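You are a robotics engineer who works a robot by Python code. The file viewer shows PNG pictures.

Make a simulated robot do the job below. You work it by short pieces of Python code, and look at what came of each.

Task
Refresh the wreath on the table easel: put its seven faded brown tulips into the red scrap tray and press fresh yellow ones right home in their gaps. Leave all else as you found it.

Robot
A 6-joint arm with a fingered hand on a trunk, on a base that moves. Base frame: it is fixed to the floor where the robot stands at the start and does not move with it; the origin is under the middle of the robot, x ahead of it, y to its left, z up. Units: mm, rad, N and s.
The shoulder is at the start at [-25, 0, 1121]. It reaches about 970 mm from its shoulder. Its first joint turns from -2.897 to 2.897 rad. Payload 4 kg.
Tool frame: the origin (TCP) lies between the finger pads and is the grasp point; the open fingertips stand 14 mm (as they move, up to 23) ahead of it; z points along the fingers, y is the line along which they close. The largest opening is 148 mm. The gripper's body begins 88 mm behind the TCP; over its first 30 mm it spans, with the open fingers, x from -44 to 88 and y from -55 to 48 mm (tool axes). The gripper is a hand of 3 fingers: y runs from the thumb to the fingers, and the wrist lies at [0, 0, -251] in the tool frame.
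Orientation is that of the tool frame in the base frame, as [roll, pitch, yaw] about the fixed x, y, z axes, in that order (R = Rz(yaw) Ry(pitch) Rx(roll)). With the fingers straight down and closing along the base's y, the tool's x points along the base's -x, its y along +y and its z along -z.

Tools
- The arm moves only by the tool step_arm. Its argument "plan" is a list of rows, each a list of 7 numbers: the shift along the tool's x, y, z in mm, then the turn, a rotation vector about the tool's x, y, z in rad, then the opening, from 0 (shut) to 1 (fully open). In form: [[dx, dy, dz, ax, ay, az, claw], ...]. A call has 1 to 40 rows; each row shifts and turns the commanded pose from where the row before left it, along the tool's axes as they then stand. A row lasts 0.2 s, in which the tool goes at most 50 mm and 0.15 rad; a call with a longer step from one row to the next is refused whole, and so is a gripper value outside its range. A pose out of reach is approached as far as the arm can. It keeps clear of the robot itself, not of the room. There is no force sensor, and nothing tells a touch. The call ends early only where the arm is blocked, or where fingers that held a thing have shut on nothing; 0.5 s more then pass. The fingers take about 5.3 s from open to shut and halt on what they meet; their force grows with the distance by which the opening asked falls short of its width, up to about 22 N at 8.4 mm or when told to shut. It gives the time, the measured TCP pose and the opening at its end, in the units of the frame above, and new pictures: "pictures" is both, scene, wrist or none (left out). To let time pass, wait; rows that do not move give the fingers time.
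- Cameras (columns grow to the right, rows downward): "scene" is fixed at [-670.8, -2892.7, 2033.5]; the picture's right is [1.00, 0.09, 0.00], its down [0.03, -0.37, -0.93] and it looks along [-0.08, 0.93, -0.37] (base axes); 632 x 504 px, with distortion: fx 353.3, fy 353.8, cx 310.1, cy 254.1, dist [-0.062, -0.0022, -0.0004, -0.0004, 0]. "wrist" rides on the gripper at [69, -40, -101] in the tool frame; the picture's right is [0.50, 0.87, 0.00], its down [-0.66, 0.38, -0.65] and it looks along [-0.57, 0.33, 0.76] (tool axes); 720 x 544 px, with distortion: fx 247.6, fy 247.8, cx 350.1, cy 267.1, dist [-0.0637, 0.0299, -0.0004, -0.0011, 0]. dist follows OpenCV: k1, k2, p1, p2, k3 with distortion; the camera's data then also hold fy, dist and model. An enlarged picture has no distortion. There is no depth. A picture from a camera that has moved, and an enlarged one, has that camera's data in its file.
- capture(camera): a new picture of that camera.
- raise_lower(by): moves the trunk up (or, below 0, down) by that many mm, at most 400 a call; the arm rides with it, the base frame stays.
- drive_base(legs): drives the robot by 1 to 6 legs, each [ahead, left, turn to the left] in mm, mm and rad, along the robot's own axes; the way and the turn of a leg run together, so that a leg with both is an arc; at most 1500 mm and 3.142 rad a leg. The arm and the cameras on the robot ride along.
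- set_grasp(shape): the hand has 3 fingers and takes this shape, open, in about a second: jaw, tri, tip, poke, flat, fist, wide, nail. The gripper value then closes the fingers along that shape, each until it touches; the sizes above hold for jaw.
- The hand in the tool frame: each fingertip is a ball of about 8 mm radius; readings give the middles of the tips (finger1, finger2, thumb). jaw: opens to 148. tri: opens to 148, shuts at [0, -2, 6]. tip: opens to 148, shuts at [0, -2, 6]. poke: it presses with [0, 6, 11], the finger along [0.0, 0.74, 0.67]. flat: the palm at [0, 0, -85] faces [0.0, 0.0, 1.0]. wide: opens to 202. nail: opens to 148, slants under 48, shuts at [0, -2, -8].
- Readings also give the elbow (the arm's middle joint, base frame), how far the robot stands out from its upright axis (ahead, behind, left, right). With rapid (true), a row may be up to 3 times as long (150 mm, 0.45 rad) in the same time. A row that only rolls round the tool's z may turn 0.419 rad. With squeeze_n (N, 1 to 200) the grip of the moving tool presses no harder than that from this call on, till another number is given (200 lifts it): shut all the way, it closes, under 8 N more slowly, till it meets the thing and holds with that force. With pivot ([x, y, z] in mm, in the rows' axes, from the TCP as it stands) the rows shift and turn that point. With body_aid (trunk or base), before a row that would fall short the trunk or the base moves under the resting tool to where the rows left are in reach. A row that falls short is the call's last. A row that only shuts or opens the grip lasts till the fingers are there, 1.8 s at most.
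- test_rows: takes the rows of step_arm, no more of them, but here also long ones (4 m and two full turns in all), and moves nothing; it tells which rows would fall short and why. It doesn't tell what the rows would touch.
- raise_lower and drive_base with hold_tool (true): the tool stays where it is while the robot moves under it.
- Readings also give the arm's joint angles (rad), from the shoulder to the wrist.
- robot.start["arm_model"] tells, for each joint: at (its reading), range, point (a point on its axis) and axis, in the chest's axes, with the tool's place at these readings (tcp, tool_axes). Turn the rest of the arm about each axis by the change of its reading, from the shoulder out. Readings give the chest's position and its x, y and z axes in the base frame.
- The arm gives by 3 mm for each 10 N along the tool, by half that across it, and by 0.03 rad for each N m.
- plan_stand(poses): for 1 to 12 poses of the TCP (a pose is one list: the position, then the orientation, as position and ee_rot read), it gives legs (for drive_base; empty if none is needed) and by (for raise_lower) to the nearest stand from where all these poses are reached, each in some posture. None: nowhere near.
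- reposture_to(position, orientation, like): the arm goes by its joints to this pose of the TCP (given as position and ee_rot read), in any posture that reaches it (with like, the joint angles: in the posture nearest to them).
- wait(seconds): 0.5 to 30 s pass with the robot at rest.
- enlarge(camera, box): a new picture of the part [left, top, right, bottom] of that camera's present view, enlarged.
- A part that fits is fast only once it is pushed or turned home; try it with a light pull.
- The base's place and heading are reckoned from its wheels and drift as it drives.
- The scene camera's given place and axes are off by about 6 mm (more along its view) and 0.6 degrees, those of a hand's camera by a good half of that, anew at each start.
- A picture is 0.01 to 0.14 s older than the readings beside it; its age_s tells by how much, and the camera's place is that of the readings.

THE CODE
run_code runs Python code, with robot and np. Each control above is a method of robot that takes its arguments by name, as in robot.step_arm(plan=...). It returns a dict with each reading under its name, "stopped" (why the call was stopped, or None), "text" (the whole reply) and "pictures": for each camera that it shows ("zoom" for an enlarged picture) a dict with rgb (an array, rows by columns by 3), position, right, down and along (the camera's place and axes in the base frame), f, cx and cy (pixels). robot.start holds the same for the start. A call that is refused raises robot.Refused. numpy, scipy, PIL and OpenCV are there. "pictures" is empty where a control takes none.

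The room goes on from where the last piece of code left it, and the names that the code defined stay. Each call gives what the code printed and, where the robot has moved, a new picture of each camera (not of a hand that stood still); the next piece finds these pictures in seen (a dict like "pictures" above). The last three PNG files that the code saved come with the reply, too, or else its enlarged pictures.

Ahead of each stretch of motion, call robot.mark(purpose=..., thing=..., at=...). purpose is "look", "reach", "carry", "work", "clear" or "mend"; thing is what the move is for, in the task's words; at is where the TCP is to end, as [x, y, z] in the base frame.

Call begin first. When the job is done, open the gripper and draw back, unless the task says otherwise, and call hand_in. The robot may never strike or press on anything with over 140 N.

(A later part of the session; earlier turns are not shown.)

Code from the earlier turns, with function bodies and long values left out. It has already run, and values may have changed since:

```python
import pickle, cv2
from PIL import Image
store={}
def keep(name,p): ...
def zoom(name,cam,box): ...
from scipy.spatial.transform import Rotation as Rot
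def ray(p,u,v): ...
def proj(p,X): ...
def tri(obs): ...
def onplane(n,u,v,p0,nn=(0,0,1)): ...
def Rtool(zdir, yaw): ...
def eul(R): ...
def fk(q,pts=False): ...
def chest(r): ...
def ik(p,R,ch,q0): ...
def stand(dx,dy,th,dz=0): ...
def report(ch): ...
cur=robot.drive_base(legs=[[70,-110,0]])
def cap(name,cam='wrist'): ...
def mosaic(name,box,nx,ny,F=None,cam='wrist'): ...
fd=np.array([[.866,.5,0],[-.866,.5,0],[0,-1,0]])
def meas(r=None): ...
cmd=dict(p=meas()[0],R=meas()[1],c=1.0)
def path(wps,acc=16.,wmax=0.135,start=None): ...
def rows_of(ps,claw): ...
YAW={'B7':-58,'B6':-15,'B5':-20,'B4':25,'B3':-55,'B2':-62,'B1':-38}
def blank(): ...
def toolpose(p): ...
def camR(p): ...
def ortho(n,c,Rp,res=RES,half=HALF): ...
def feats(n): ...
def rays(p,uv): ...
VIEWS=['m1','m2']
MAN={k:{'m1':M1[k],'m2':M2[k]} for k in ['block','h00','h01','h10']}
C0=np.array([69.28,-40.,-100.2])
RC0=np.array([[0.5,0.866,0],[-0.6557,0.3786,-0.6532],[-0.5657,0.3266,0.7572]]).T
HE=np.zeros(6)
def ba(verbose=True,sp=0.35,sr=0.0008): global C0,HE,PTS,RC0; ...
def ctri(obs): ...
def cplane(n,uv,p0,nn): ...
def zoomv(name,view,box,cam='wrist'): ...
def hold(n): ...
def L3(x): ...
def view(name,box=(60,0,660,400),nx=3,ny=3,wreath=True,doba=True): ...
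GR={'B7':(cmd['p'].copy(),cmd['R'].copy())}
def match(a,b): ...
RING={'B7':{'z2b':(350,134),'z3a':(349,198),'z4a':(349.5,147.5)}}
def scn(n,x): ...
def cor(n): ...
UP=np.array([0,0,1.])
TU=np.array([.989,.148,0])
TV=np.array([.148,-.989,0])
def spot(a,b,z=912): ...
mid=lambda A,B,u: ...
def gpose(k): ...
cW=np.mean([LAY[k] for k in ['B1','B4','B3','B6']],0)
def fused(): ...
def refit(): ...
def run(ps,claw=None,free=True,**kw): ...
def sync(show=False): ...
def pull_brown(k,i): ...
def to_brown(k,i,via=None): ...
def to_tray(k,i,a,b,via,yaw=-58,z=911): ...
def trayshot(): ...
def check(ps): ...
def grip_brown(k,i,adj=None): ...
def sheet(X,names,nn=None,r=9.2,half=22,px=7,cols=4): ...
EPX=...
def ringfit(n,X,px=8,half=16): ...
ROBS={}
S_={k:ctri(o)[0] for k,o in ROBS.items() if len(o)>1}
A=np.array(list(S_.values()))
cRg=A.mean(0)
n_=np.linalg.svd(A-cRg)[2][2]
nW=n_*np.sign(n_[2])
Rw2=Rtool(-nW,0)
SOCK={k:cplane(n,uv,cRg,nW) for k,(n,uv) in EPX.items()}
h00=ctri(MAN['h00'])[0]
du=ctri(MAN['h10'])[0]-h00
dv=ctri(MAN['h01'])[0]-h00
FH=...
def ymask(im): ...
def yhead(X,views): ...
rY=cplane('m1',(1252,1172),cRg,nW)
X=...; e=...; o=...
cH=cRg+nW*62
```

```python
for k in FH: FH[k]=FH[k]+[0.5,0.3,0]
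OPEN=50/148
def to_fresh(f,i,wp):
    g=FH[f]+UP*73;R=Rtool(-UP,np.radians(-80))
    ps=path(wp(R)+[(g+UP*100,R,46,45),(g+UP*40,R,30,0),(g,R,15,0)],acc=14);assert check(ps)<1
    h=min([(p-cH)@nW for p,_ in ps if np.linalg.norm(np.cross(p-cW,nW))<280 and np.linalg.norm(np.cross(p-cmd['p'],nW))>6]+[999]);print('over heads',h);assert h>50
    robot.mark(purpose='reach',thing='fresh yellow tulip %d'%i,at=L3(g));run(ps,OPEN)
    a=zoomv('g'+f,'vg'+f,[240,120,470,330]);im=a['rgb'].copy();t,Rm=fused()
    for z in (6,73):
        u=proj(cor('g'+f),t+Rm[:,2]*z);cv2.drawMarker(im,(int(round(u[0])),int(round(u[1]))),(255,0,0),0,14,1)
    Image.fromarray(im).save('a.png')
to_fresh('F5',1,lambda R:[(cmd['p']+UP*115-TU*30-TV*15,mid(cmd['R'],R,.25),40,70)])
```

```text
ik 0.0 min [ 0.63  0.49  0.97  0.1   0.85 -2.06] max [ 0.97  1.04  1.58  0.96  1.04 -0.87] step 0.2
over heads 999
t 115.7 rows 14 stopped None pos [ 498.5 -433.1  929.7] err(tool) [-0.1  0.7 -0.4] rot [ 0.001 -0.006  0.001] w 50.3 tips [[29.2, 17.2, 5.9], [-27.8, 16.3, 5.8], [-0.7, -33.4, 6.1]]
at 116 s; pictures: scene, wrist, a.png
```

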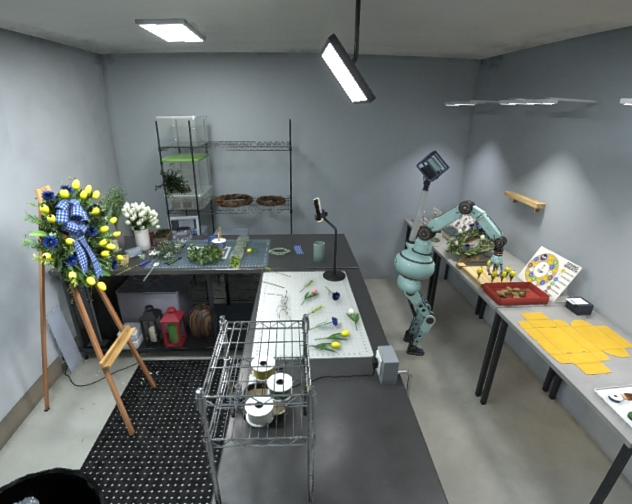

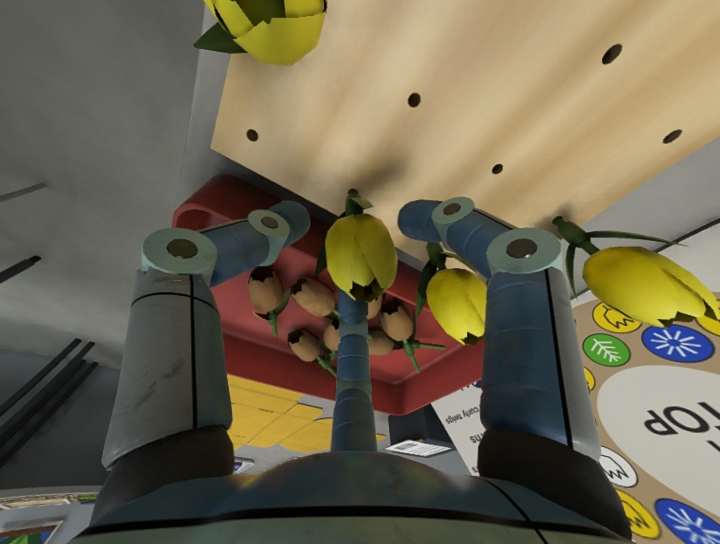

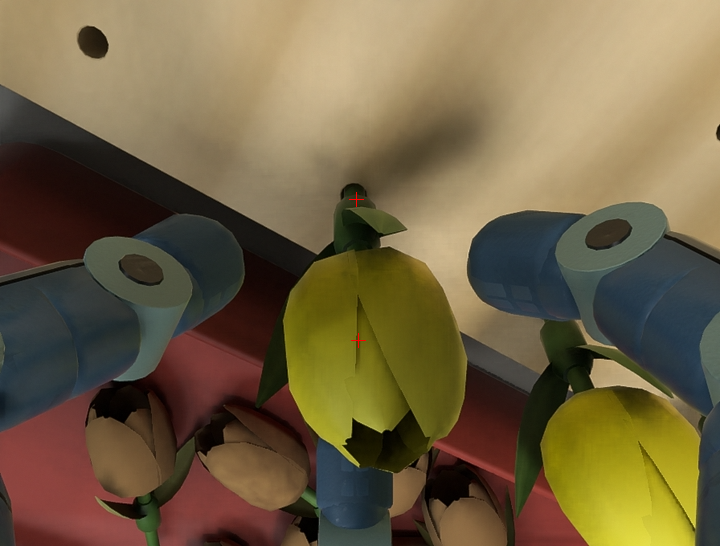

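```python
def tcam(n):
    p=dict(store[n]);p['position']=C0+RC0@HE[:3];p['right'],p['down'],p['along']=(RC0@Rot.from_rotvec(HE[3:]).as_matrix()).T;return p
def tplane(n,uv,z):
    o,d=ray(tcam(n),*uv);return o+d*(z-o[2])/d[2]
GF={};HOV=112.
def grip_fresh(f,i):
    robot.mark(purpose='reach',thing='fresh yellow tulip %d'%i,at=L3(cmd['p']));t0=fused()[0]
    run(hold(1),0,squeeze_n=20);GF[f]=(fused()[0][2]+t0[2])/2-856.3;print('grasp height',GF[f]);assert 26<cur['gripper_width']<39
    a=zoomv('c'+f,'vc'+f,[290,130,420,310]);return a
def carry(f,k,i,via):
    p0,R0=cmd['p'].copy(),cmd['R'].copy();R=Rtool(-nW,np.radians(YAW[k]));g=SOCK[k]+nW*HOV
    ps=path([(p0+UP*30,R0,14,0),(p0+UP*165,R0,42,45),(np.array(via,float),mid(R0,R,.6),46,110),(SOCK[k]+nW*222,R,46,40),(g+nW*35,R,30,0),(g,R,16,0)],acc=14);assert check(ps)<1
    tips=[p+R_[:,2]*98 for p,R_ in ps]
    h1=min([(p-cH)@nW for p in tips if np.linalg.norm(np.cross(p-cW,nW))<245 and np.linalg.norm(np.cross(p-g,nW))>20]);h2=min([p[2] for p in tips if p[1]<-170 and np.linalg.norm((p-p0)[:2])>25]);print('tip clear',h1,h2);assert h1>33 and h2>960
    robot.mark(purpose='carry',thing='fresh yellow tulip %d to its gap in the wreath'%i,at=L3(SOCK[k]+nW*67));run(ps);assert not cur['stopped']
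    shots('h'+k,store['c'+f]['rgb'])
def shots(n,left=None):
    a=zoomv(n,'v'+n,[290,130,420,310]);im=a['rgb'][:,160:560]
    uv=proj(cor('s0'),cmd['p']-nW*55);b=zoom('s'+n,'scene',[int(uv[0]-16),int(uv[1]-13),int(uv[0]+16),int(uv[1]+13)])
    c=zoomv(n+'z','v'+n,[305,145,400,217])
    Image.fromarray(np.concatenate(([left[:,160:560]] if left is not None else [])+[im],1)).save('a.png');Image.fromarray(b['rgb']).save('b.png');Image.fromarray(c['rgb']).save('c.png')
print('hole in tool',tplane('gF5',(353,196),73.4))
grip_fresh('F5',1)
YAW['B6']=-20
carry('F5','B6',1,via=[455,-190,1155])
```

```text
hole in tool [ 0.236 -0.32  73.4  ]
t 117.5 rows 1 stopped None pos [ 498.4 -433.5  929.6] err(tool) [-0.4  0.5 -0.2] rot [ 0.001 -0.006  0.001] w 29.4 tips [[23.0, 13.1, 4.9], [-21.3, 11.4, 5.8], [0.0, -15.7, 4.0]]
grasp height 73.66206747557919
ik 0.0 min [-0.43 -0.34  1.44 -0.34  0.47 -1.08] max [ 0.65  0.6   2.26  0.11  1.17 -0.57] step 0.16
tip clear 56.5743156584867 1001.705717478186
t 122.4 rows 22 stopped None pos [ 454.2   23.1 1064.6] err(tool) [ 2.1 -1.4 -0.2] rot [0.003 0.002 0.002] w 29.4 tips [[23.9, 13.3, 4.5], [-20.2, 12.6, 4.3], [-0.4, -15.6, 4.8]]
at 122 s; pictures: scene, wrist, a.png, b.png, c.png
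```

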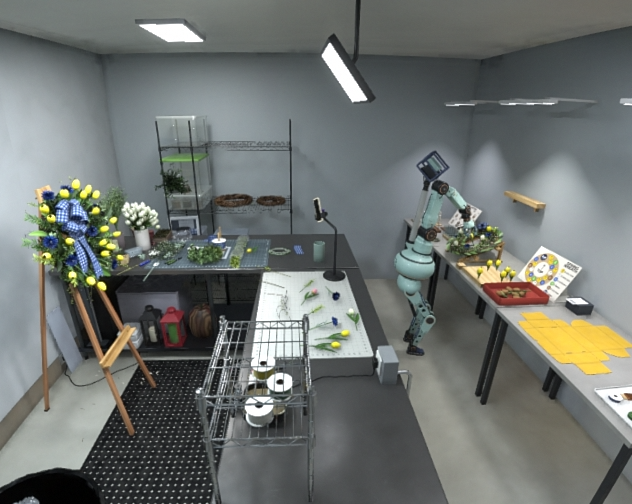

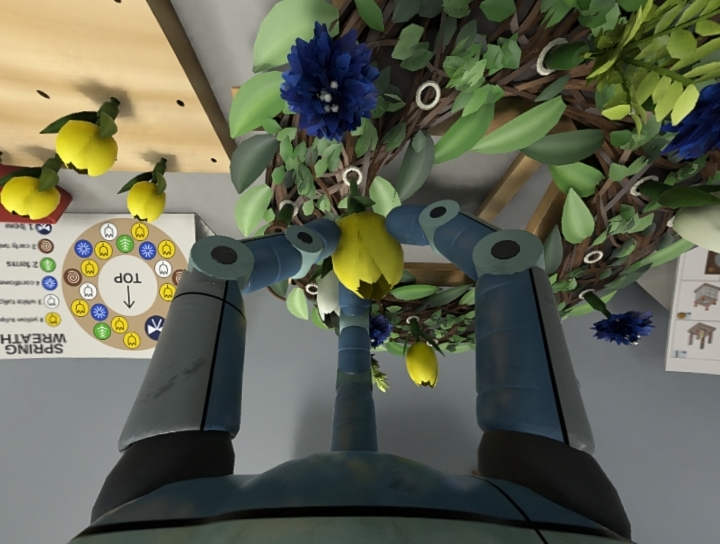

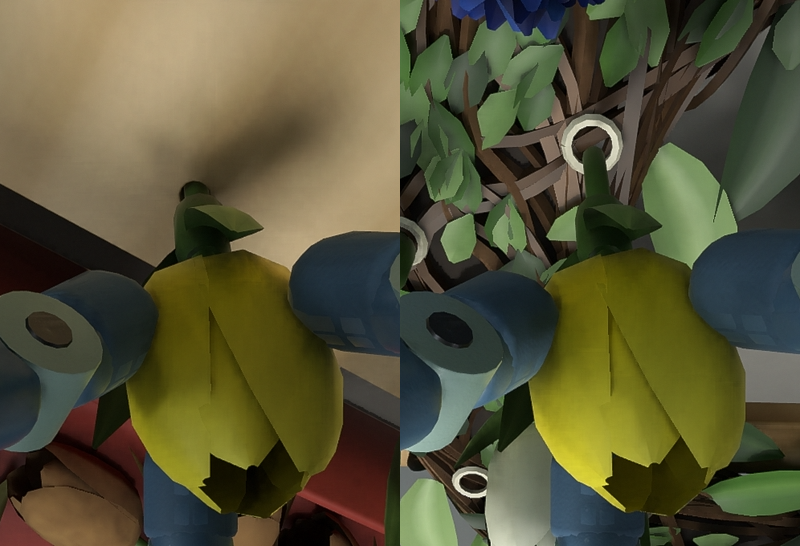

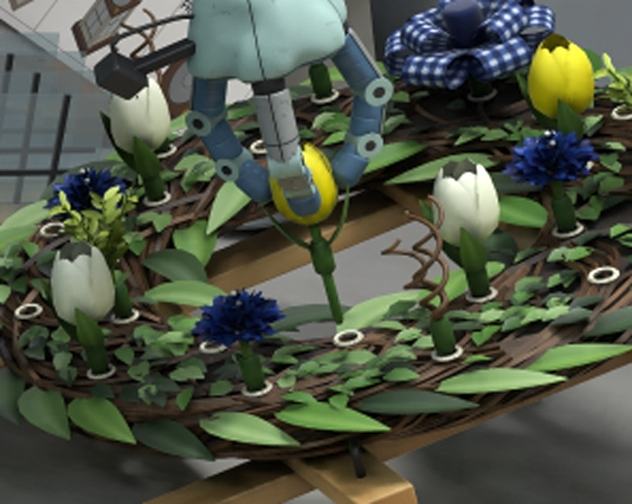

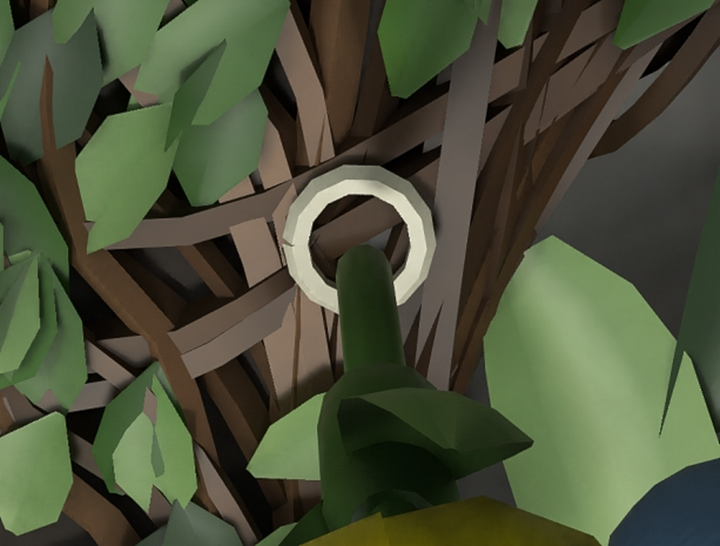

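```python
view('vhB6')
def tool_of(v):
    p=cor(v);q=tcam(v);R=camR(p)@camR(q).T;return p['position']-R@q['position'],R
t,R=tool_of('vhB6');print(t,fused()[0],cmd['p'])
ring=cplane('hB6z',(360,241),cRg,nW);print(ring,SOCK['B6'],R.T@(ring-t))
off=proj(cor('shB6'),ring)-np.array([348.5,338]);print(off)
for nm,w,s in [('tip',(364.5,272),(338.3,319)),('collar bottom',(378,412),(325,271))]:
    X,e=ctri({'hB6z':w,'shB6':tuple(np.array(s)+off)});print(nm,R.T@(X-t),R.T@(X-ring),e)
Image.fromarray(cv2.resize(store['shB6']['rgb'][200:360,270:400],None,fx=4,fy=4,interpolation=cv2.INTER_CUBIC)).save('a.png')
print(store['hB6z']['f'],store['shB6']['f'])
```

```text
vhB6 matches {'v4': 120, 'v3': 28, 'veB5': 19, 'm1': 122, 'veB6': 943, 'vgB6': 626, 'vgB5': 6, 'm2': 125}
tracks 4792 med err mrad 0.18 HE [-1.21 -0.01  4.21] [ 0.8 -6.2  0.2] sd [0.2  0.72 0.82] [0.5 0.6 0.6]
[ 455.535   23.658 1064.737] [ 455.169   23.227 1064.862] [ 456.51    23.635 1065.396]
[501.638  29.894 963.079] [501.406  29.849 962.975] [ -1.486   0.765 111.786]
[-0.292  3.163]
tip [ 1.017 -0.109 96.982] [  2.502  -0.874 -14.804] [0.362 0.362]
collar bottom [ 1.742  0.74  63.129] [  3.227  -0.025 -48.657] [0.484 0.484]
1831.7 4910.0
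at 122 s; pictures: a.png
```

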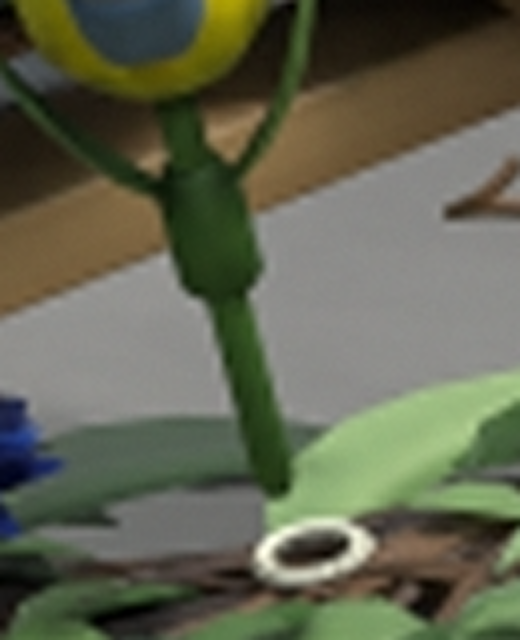

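```python
def align(k,v,ring,tip,axis):
    """commanded pose function for a TCP height h over the ring, pin on the socket's axis"""
    t,R=tool_of(v);a=R@axis/np.linalg.norm(axis);c=np.cross(a,-nW);Q=Rot.from_rotvec(c).as_matrix();R2=Q@R
    pc,Rc=cmd['p'].copy(),cmd['R'].copy();print('tilt fix deg',np.degrees(np.linalg.norm(c)).round(1),'tip off',(Rw2.T@(t+R@tip-ring)).round(1),'cmd-act',(Rw2.T@(pc-t)).round(1))
    bias=0.6*(pc-t)
    return lambda h:(ring+nW*(h-tip[2])-R2@tip+bias,Q@Rc)
tip=np.array([1.0,-0.1,97.]);ax=np.array([-.02,-.027,1]);at=align('B6','vhB6',ring,tip,ax)
robot.mark(purpose='work',thing='fresh yellow tulip 1, pressed home in its gap',at=L3(at(66)[0]))
run(path([at(106)+(6,2),at(80)+(7,0)],acc=6),free=False);shots('iB6')
t,R=fused();print(Rw2.T@(t+R@tip-ring))
```

```text
tilt fix deg 2.0 tip off [  2.6   0.1 -14.8] cmd-act [-1.2  0.  -0.2]
t 124.3 rows 7 stopped None pos [ 470.7   21.4 1037.4] err(tool) [ 0.8 -0.9 -0.8] rot [ 0.003 -0.003  0.004] w 28.8 tips [[23.9, 13.3, 4.5], [-20.2, 12.6, 4.3], [-0.4, -15.6, 4.8]]
[ 0.217 -1.179 15.539]
at 124 s; pictures: scene, wrist, a.png, b.png, c.png
```

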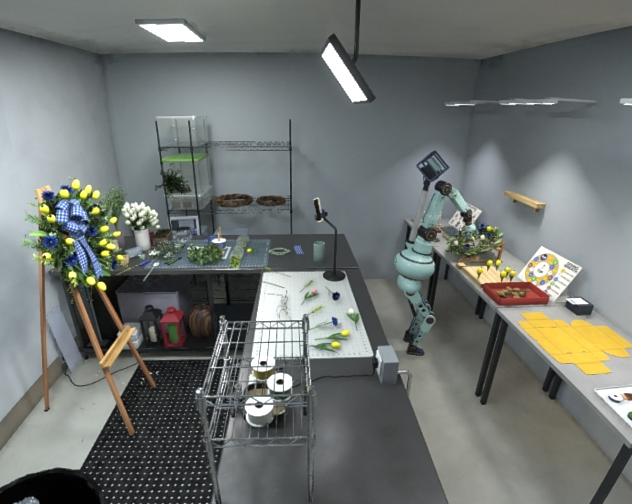

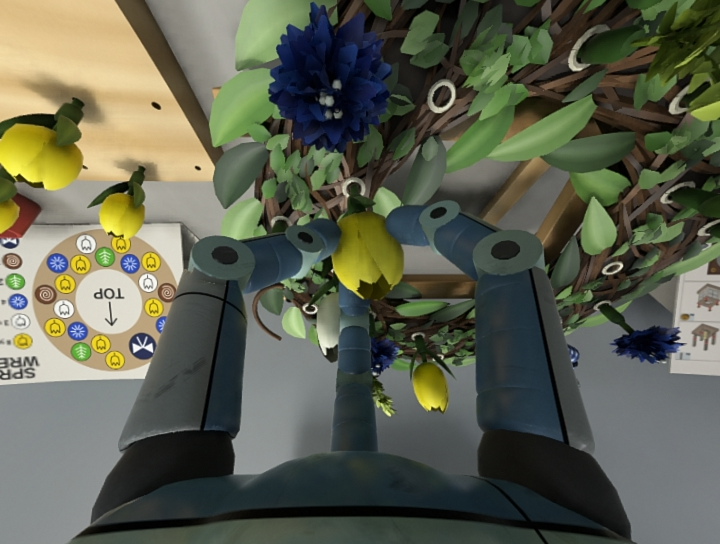

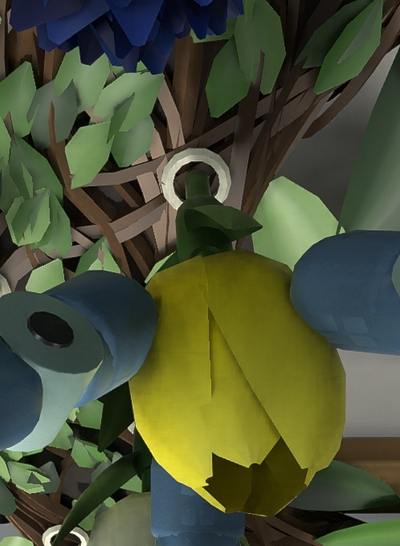

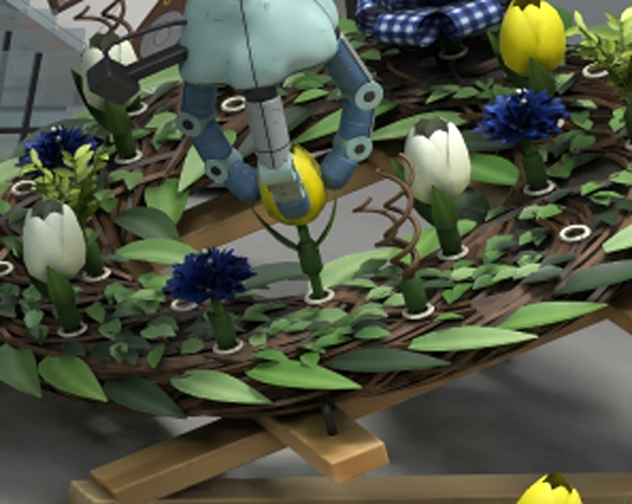

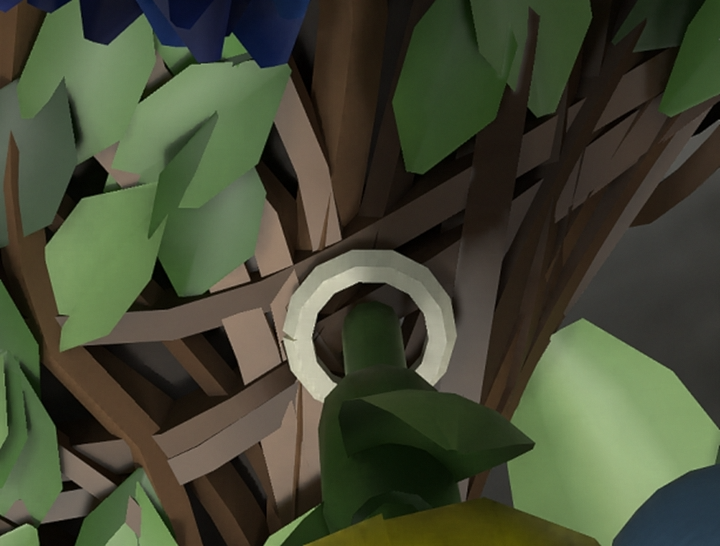

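```python
run(path([at(60.5)+(5,0)],acc=4)+[at(60.5)],free=False);shots('pB6',store['iB6']['rgb'])
t,R=fused();print('h',(t-ring)@nW,Rw2.T@(t+R@tip-ring))
```

```text
t 126.0 rows 6 stopped None pos [ 477.4   22.  1022.9] err(tool) [ 0.5 -1.  -4.3] rot [ 0.002 -0.003  0.004] w 29.0 tips [[23.9, 13.3, 4.5], [-20.2, 12.6, 4.3], [-0.4, -15.6, 4.8]]
h 64.83490445292983 [-0.05  -0.789 32.102]
at 126 s; pictures: scene, wrist, a.png, b.png, c.png
```

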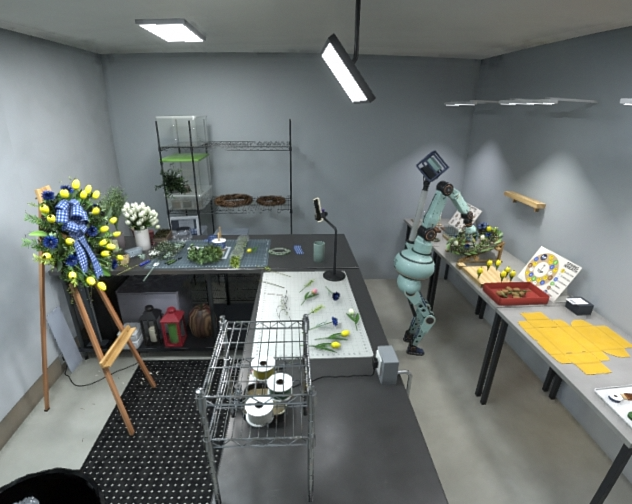

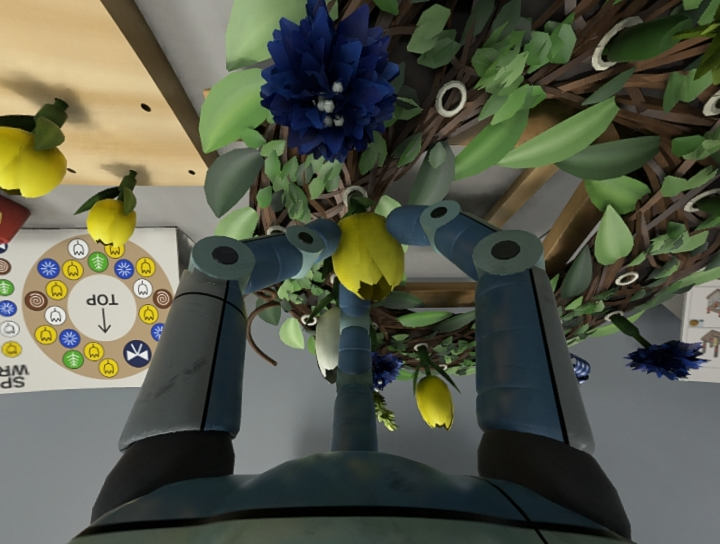

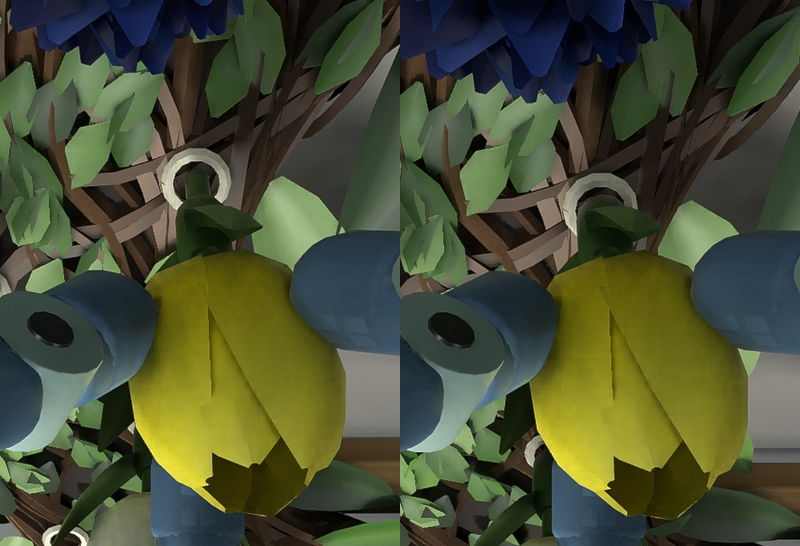

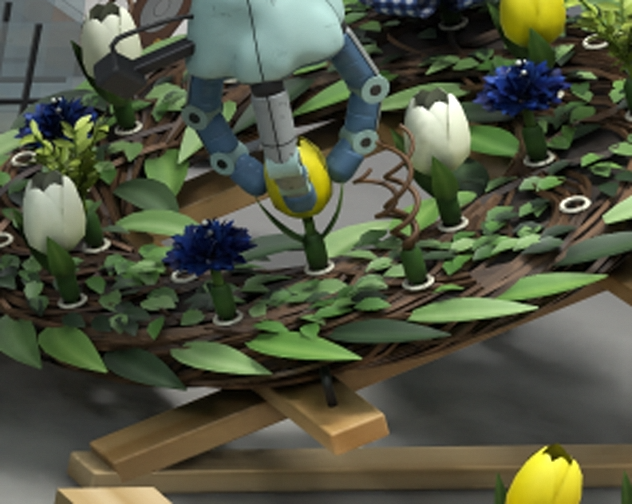

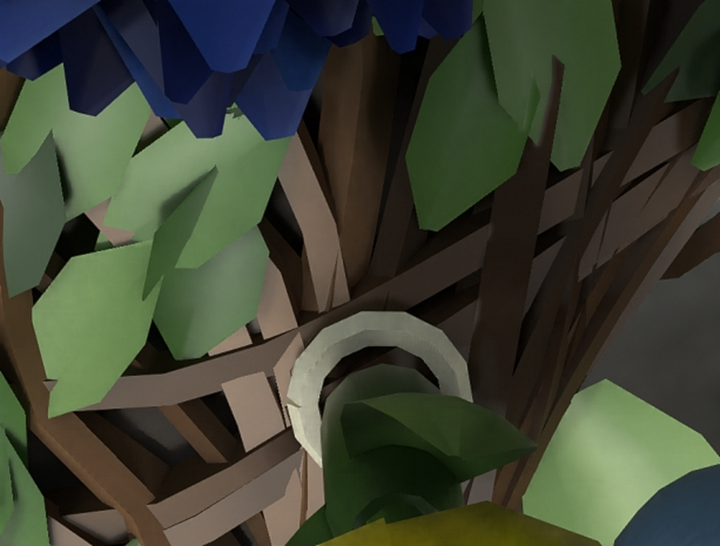

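```python
def look_at(p,X,up,half=16,px=10,shift=0):
    """virtual camera centred on X, 'up' upward, px per mm at X"""
    d=X-p['position'];L=np.linalg.norm(d);z=d/L;y=-(up-(up@z)*z);y/=np.linalg.norm(y);x=np.cross(y,z)
    hx,hy=(half,half) if np.isscalar(half) else half
    K=np.array([[p['f'],0,p['cx']],[0,p['f'],p['cy']],[0,0,1]]);H=K@camR(p).T@np.c_[x/px,y/px,d-x*hx-y*(hy+shift)]
    return cv2.warpPerspective(p['rgb'],H,(int(2*hx*px),int(2*hy*px)),flags=cv2.INTER_CUBIC|cv2.WARP_INVERSE_MAP)
def gam(im,g=.6): return (255*(im/255.)**g).astype(np.uint8)
view('vpB6');t,R=tool_of('vpB6');print('h',(t-ring)@nW)
ims=[look_at(cor(n),SOCK[k],nW,13) for n,k in [('pB6z','B6'),('vgB6','B6'),('vgB1','B1'),('vgB2','B2')]]
Image.fromarray(gam(np.concatenate(ims,1))).save('a.png')
rW3=cplane('m2',(1097,932),cRg,nW);rtw=cplane('m2',(939,916),cRg,nW)
ims=[look_at(cor(n),X,nW,(26,56),5,40) for n,X in [('spB6',SOCK['B6']),('sA',SOCK['B6']),('spB6',rW3),('spB6',rtw),('shB6',rY)]]
Image.fromarray(gam(np.concatenate(ims,1),.7)).save('b.png')
```

```text
vpB6 matches {'v4': 54, 'v3': 18, 'm1': 65, 'veB6': 352, 'vhB6': 535, 'vgB6': 826, 'vgB5': 3, 'm2': 70}
tracks 5224 med err mrad 0.18 HE [-1.23 -0.05  4.23] [ 0.7 -6.2  0.3] sd [0.2  0.72 0.82] [0.5 0.6 0.6]
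h 65.14432163646393
at 126 s; pictures: a.png, b.png
```

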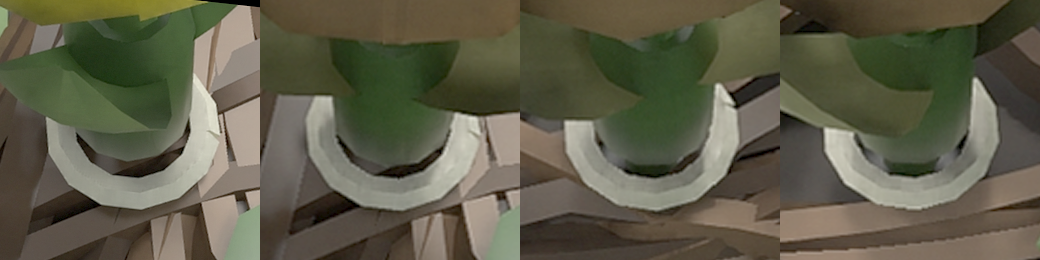

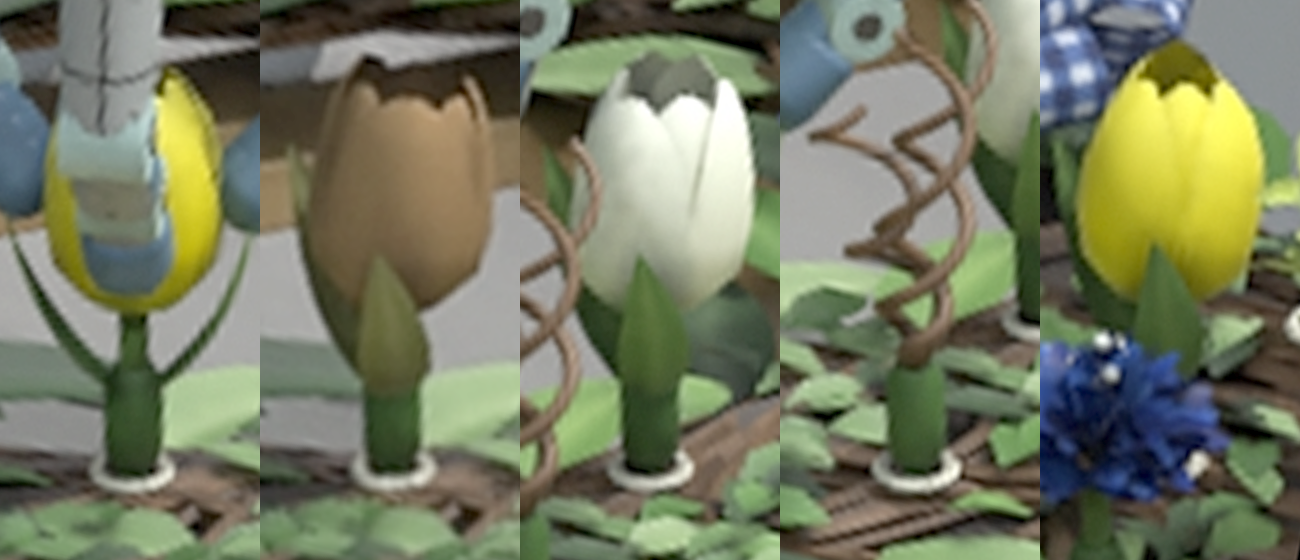

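```python
robot.mark(purpose='work',thing='fresh yellow tulip 1, tried with a light pull',at=L3(at(66.3)[0]))
run([at(63.5),at(66.3),at(66.3)],free=False);shots('qB6',store['pB6']['rgb'])
def shift(a,b,box):
    l,t_,r,bt=box;f=lambda n:cv2.GaussianBlur(cv2.cvtColor(store[n]['rgb'],cv2.COLOR_RGB2GRAY).astype(np.float32),(0,0),1)
    A,B=f(a),f(b);m=cv2.matchTemplate(B,A[t_:bt,l:r],cv2.TM_CCOEFF_NORMED);y,x=np.unravel_index(m.argmax(),m.shape)
    sub=lambda p,q,s:(p-s)/(2*(p-2*q+s))
    try: return np.array([x-l+sub(*m[y,x-1:x+2]),y-t_+sub(*m[y-1:y+2,x]),m.max()])
    except Exception: return np.array([x-l,y-t_,m.max()])
def pullcheck(a,b):
    s1=shift(a+'z',b+'z',(270,230,490,345));s2=shift(a+'z',b+'z',(335,385,445,520))
    print('h',round((fused()[0]-ring)@nW,1),'wreath px',s1.round(2),'tulip px',s2.round(2),'hand rose mm',round(-s1[1]/4.7,2),'tulip rose mm',round((s2[1]-s1[1])/4.7,2))
pullcheck('pB6','qB6')
Image.fromarray(gam(np.concatenate([store[n]['rgb'][280:546,230:560] for n in ['pB6z','qB6z']],1))).save('a.png');blank()
import os;os.remove('b.png');os.remove('c.png')
```

```text
t 127.1 rows 3 stopped None pos [ 475.8   22.5 1023.8] err(tool) [ 1.6 -1.   0.1] rot [ 0.001 -0.003  0.004] w 29.5 tips [[23.9, 13.3, 4.5], [-19.6, 13.1, 5.2], [-0.3, -16.3, 6.0]]
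h 66.2 wreath px [-5.15 -0.8   1.  ] tulip px [-4.05 -3.88  0.98] hand rose mm 0.17 tulip rose mm -0.65
at 127 s; pictures: scene, wrist, a.png, x.png
```

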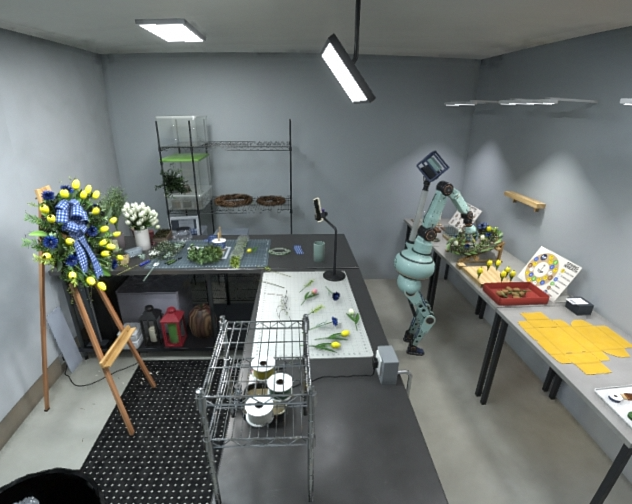

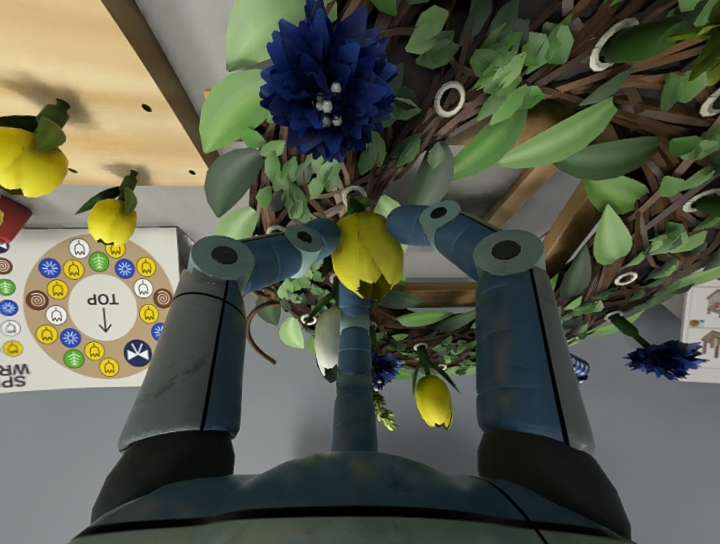

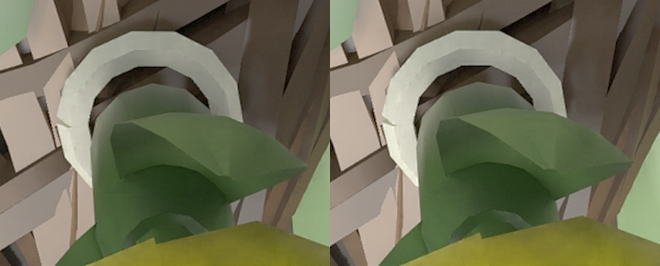

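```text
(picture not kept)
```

```python
def pair(a,b):
    Image.fromarray(gam(np.concatenate([store[n+'z']['rgb'][280:546,230:560] for n in [a,b]],1))).save('a.png')
    for f in ['b.png','c.png']:
        if os.path.exists(f): os.remove(f)
run([at(67.9),at(67.9)],free=False);shots('rB6');pullcheck('pB6','rB6');pair('pB6','rB6')
view('vrB6');t,R=tool_of('vrB6');print('h',(t-ring)@nW,(tool_of('vpB6')[0]-ring)@nW,'cmd',(cmd['p']-ring)@nW)
```

```text
t 128.0 rows 2 stopped None pos [ 476.2   22.2 1024.2] err(tool) [ 1.  -1.1  1.4] rot [ 0.003 -0.003  0.004] w 29.3 tips [[23.9, 13.3, 4.5], [-20.2, 12.3, 5.5], [-0.3, -16.3, 6.0]]
h 66.4 wreath px [-1.92 -6.66  1.  ] tulip px [-4.08 -5.03  0.98] hand rose mm 1.42 tulip rose mm 0.35
vrB6 matches {'v4': 48, 'v3': 25, 'm1': 60, 'veB6': 362, 'vpB6': 634, 'vhB6': 562, 'vgB6': 894, 'm2': 81}
tracks 5675 med err mrad 0.19 HE [-1.23 -0.11  4.27] [ 0.6 -6.2  0.2] sd [0.2  0.72 0.81] [0.5 0.6 0.6]
h 66.31653003970902 65.1868236442432 cmd 67.95589090002832
at 128 s; pictures: scene, wrist, a.png
```

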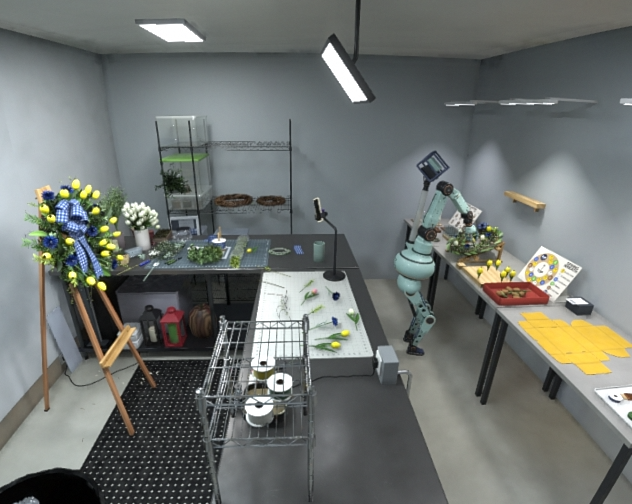

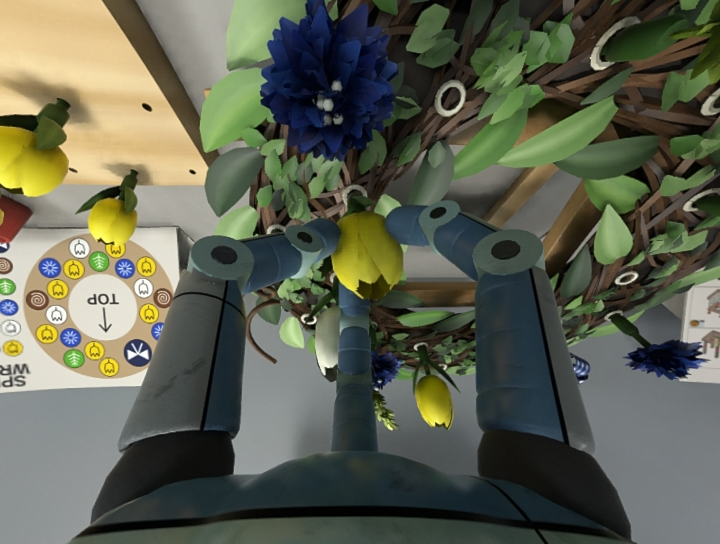

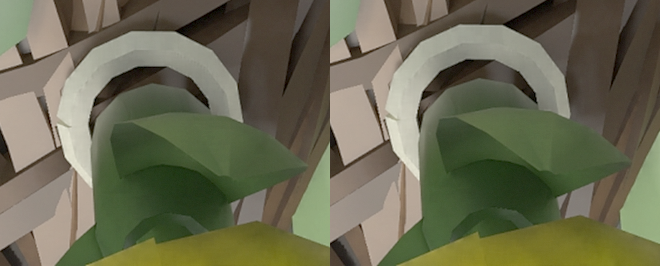

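```python
def side_rise(a,b,X,show=False):
    A,B=[look_at(cor(n),X,nW,(30,40),5,22) for n in (a,b)];out=[]
    for box in [(105,90,195,240),(90,275,210,350)]:
        f=lambda im:cv2.GaussianBlur(cv2.cvtColor(im,cv2.COLOR_RGB2GRAY).astype(np.float32),(0,0),1.5)
        l,t_,r,bt=box;m=cv2.matchTemplate(f(B)[t_-30:bt+30,l-30:r+30],f(A)[t_:bt,l:r],cv2.TM_CCOEFF_NORMED);y,x=np.unravel_index(m.argmax(),m.shape);out.append(((x-30)/5,(30-y)/5,round(float(m.max()),2)))
    print('side view (dx,rise,score): stem',np.array(out[0]),'ring',np.array(out[1]));return np.concatenate([A,B],1)
ims=[side_rise('spB6',n,ring) for n in ['sqB6','srB6']];Image.fromarray(gam(np.concatenate([ims[0],ims[1][:,300:]],1),.7)).save('a.png')
```

```text
side view (dx,rise,score): stem [-0.2  0.   1. ] ring [0. 0. 1.]
side view (dx,rise,score): stem [0.2  0.2  0.99] ring [0. 0. 1.]
at 128 s; pictures: a.png
```

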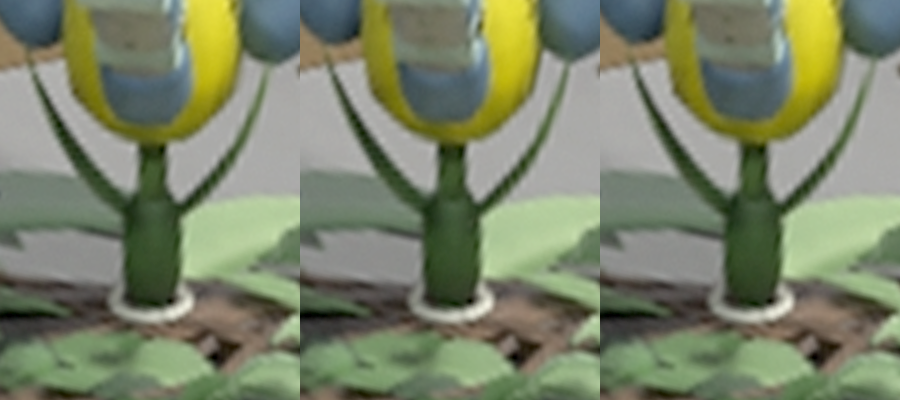

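```python
for k in FH: FH[k]=FH[k]+[3.6,0.3,0]
OPEN=52/148
def release(i):
    robot.mark(purpose='clear',thing='fresh yellow tulip %d, seated in the wreath'%i,at=L3(cmd['p']+nW*90));run(hold(1),OPEN,free=False)
def back(via): return lambda R:[(cmd['p']+nW*30,cmd['R'],16,0),(cmd['p']+nW*100,cmd['R'],42,40),(np.array(via,float),mid(cmd['R'],R,.55),46,100)]
release(1);to_fresh('F4',2,back([440,-190,1085]))
b=zoom('sW','scene',[445,215,507,262]);Image.fromarray(b['rgb']).save('b.png');side_rise('spB6','sW',SOCK['B6']);
```

```text
t 129.1 rows 1 stopped None pos [ 475.7   23.8 1025.8] err(tool) [ 1.5  0.6 -0.1] rot [ 0.001 -0.003  0.004] w 52.2 tips [[30.2, 17.4, 6.2], [-29.8, 16.7, 5.6], [0.3, -34.1, 5.9]]
ik 0.0 min [-0.37 -0.23  1.91 -0.29  0.33 -0.95] max [ 0.64  0.4   2.26  0.13  0.89 -0.64] step 0.14
over heads 95.63962546360588
t 133.4 rows 19 stopped None pos [ 416.6 -378.3  928.9] err(tool) [-1.6 -1.4  0.4] rot [ 0.006  0.003 -0.003] w 51.7 tips [[29.2, 17.1, 6.3], [-29.8, 16.7, 5.6], [0.3, -34.1, 5.9]]
side view (dx,rise,score): stem [-0.4   0.    0.85] ring [0.   0.2  0.98]
at 133 s; pictures: scene, wrist, a.png, b.png
```

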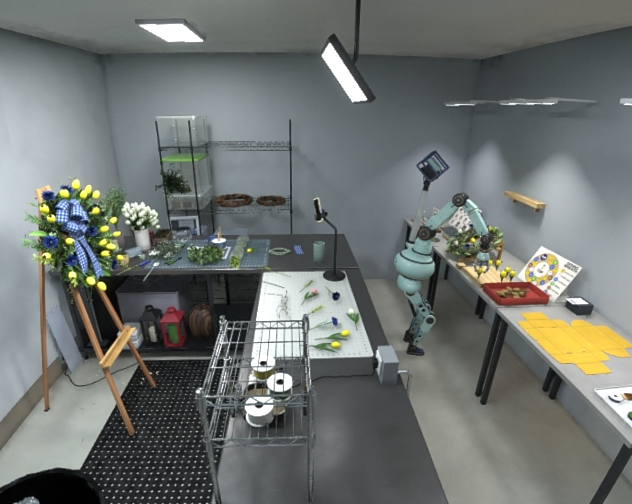

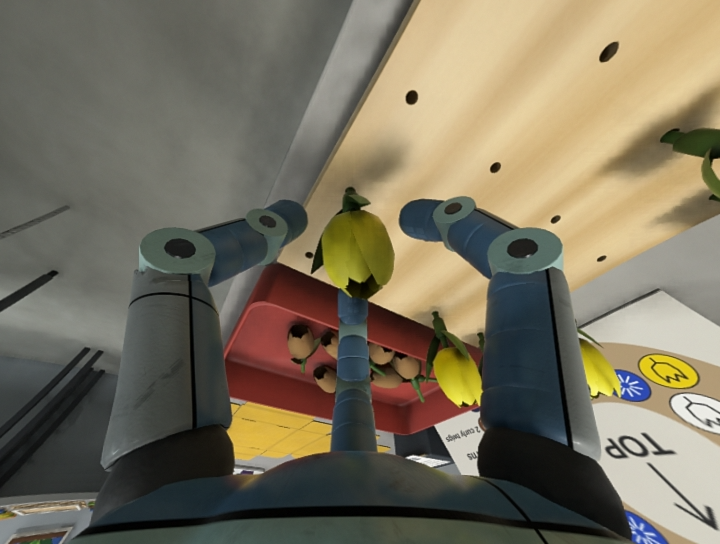

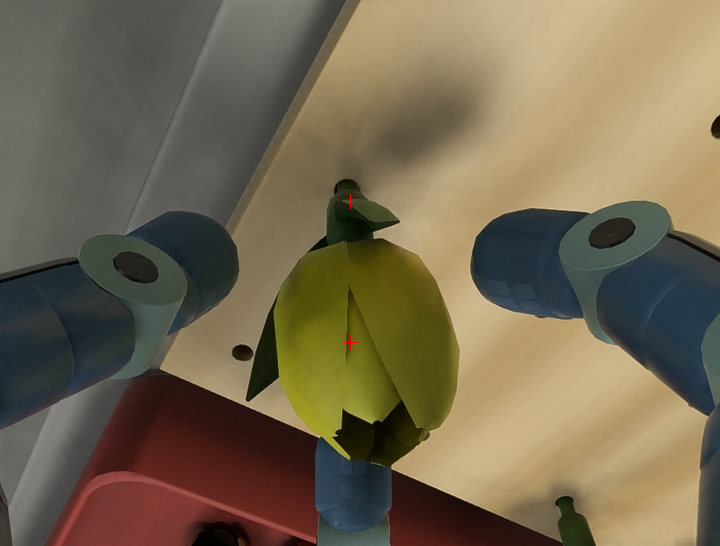

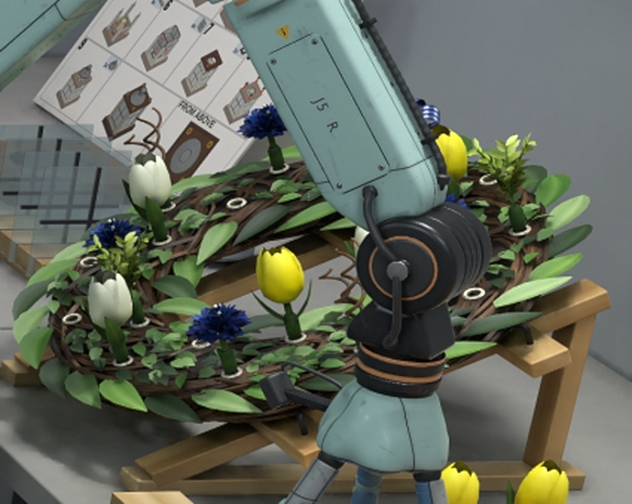

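```python
def shots(n,left=None):
    a=zoomv(n,'v'+n,[290,130,420,310])
    uv=proj(cor('s0'),cmd['p']-nW*55);b=zoom('s'+n,'scene',[int(uv[0]-16),int(uv[1]-13),int(uv[0]+16),int(uv[1]+13)])
    c=zoomv(n+'z','v'+n,[305,145,400,217])
    Image.fromarray(b['rgb']).save('b.png');Image.fromarray(gam(c['rgb'],.8)).save('c.png')
grip_fresh('F4',2);carry('F4','B7',2,via=[395,-170,1140]);view('vhB7')
```

```text
t 134.8 rows 1 stopped None pos [ 416.5 -378.3  928.5] err(tool) [-1.5 -1.4  0.8] rot [ 0.005  0.003 -0.003] w 30.9 tips [[21.5, 12.2, 5.2], [-18.1, 9.3, 4.6], [0.2, -20.4, 5.7]]
grasp height 72.82389598886562
ik 0.0 min [-0.71 -0.44  1.84 -0.63  0.46 -0.91] max [0.65 0.4  2.39 0.16 1.05 0.57] step 0.25
tip clear 59.23378524749362 1011.427568676009
t 139.5 rows 22 stopped None pos [ 395.4   69.1 1039.7] err(tool) [1.5 0.8 1.5] rot [ 0.005 -0.     0.003] w 31.3 tips [[20.8, 12.8, 4.6], [-18.4, 11.1, 4.5], [0.2, -20.4, 5.7]]
vhB7 matches {'vrB6': 44, 'v4': 1047, 'v3': 444, 'm1': 69, 'veB6': 85, 'vhB6': 79, 'vgB6': 41, 'm2': 472}
tracks 6148 med err mrad 0.19 HE [-1.24 -0.06  4.22] [ 0.8 -6.2  0.1] sd [0.19 0.72 0.81] [0.5 0.6 0.6]
at 140 s; pictures: scene, wrist, b.png, c.png
```

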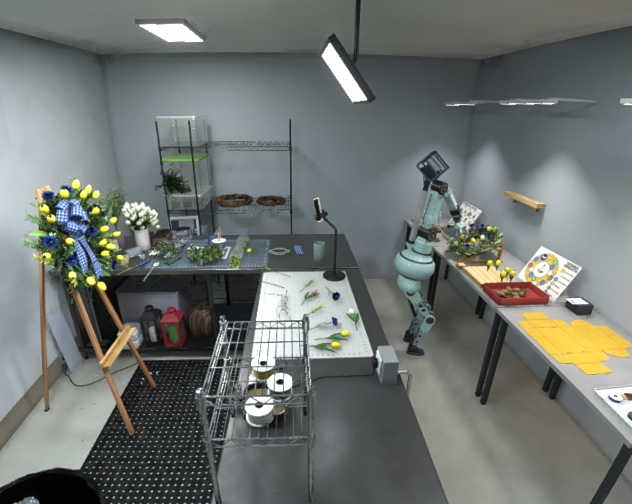

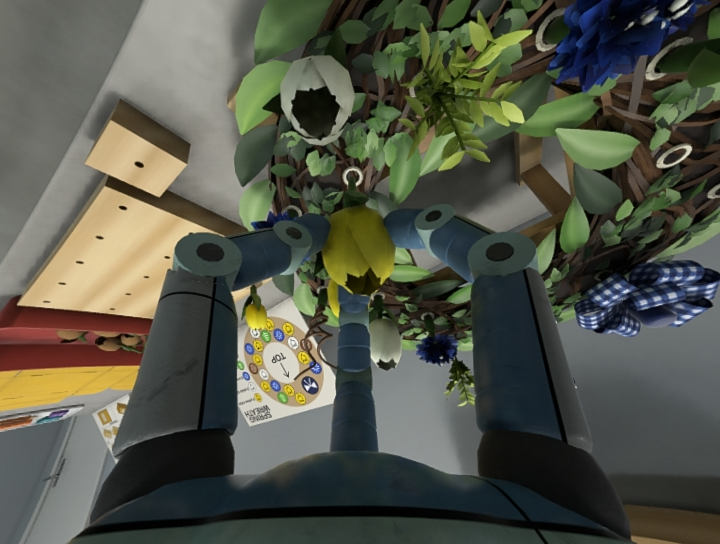

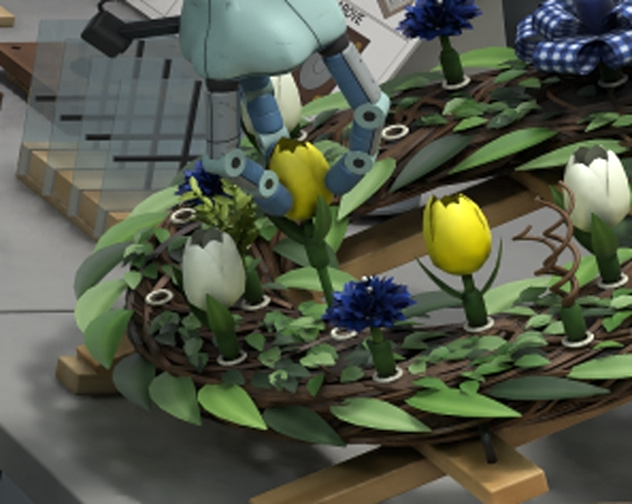

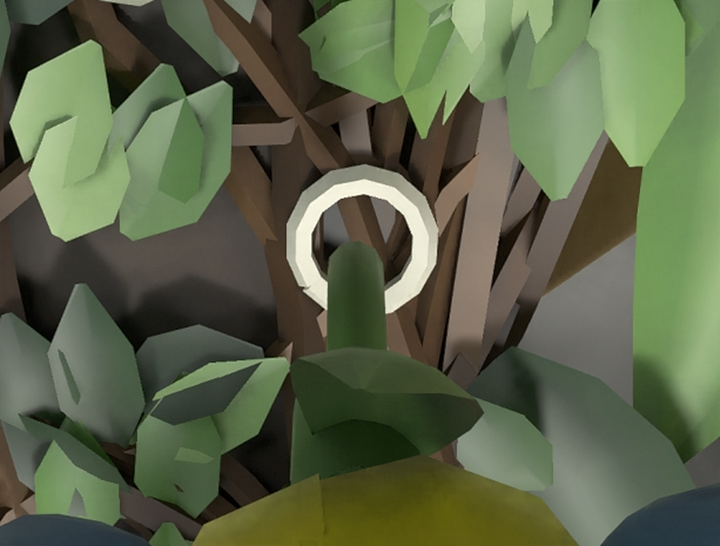

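```python
def measure(f,k,tipuv,ringuv):
    global ring,tip,ax,at
    n='h'+k+'z';tip=tplane(n,tipuv,97+(GF[f]-73.6)*.8);ring=cplane(n,ringuv,cRg,nW)
    r=(np.array(cur['fingertips'])*fd).sum(1);c=2/3*r@fd;c[2]=5.5;ax=tip-(c-[-.7,4.1,0]);ax/=ax[2]
    print('tip',tip.round(1),'head',c.round(1),'axis',ax,'ring-SOCK',(ring-SOCK[k]).round(1));at=align(k,'vh'+k,ring,tip,ax)
def press(k,i):
    home=tip[2]-32
    robot.mark(purpose='work',thing='fresh yellow tulip %d, pressed home in its gap'%i,at=L3(at(home)[0]))
    run(path([at(tip[2]+9)+(6,2),at(80)+(8,0),at(home-4.8)+(5,0)],acc=5)+[at(home-4.8)],free=False);shots('p'+k)
    t,R=fused();print('h',round((t-ring)@nW,1),'home',round(home,1),(Rw2.T@(t+R@tip-ring)).round(1));return (t-ring)@nW-home
def pull(k,i,by=2.6):
    home=tip[2]-32
    robot.mark(purpose='work',thing='fresh yellow tulip %d, tried with a light pull'%i,at=L3(at(home+by)[0]))
    run([at(home-1.5),at(home+1),at(home+by),at(home+by)],free=False);shots('q'+k);pullcheck('p'+k,'q'+k);pair('p'+k,'q'+k)
    Image.fromarray(gam(side_rise('sp'+k,'sq'+k,ring),.7)).save('b.png')
measure('F4','B7',(356,270),(362.5,242.5))
d=press('B7',2)
if abs(d)<1.3: pull('B7',2)
```

```text
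tip [ 0.6 -1.  96.4] head [1.7 1.7 5.5] axis [-0.02   0.015  1.   ] ring-SOCK [ 0.2 -0.1  0.1]
tilt fix deg 1.2 tip off [  2.6   0.6 -15. ] cmd-act [-0.8 -0.8 -0.6]
t 141.8 rows 11 stopped None pos [416.2  68.4 998.3] err(tool) [ 0.8 -1.6 -4.4] rot [-0.002  0.002 -0.001] w 32.0 tips [[20.8, 12.8, 4.6], [-18.4, 11.1, 4.5], [0.0, -20.3, 5.2]]
h 64.5 home 64.4 [ 0.2  0.1 31.9]
t 142.7 rows 4 stopped None pos [ 416.5   68.4 1000.1] err(tool) [ 0.3 -0.6  1.5] rot [ 0.002 -0.001 -0.001] w 31.5 tips [[20.8, 12.8, 4.6], [-18.4, 11.1, 4.5], [-0.2, -20.6, 4.8]]
h 65.8 wreath px [ 1.21 -7.4   1.  ] tulip px [-1.21 -7.37  0.99] hand rose mm 1.57 tulip rose mm 0.01
side view (dx,rise,score): stem [0.2  0.   0.98] ring [0.   0.   0.98]
at 143 s; pictures: scene, wrist, a.png, b.png
```

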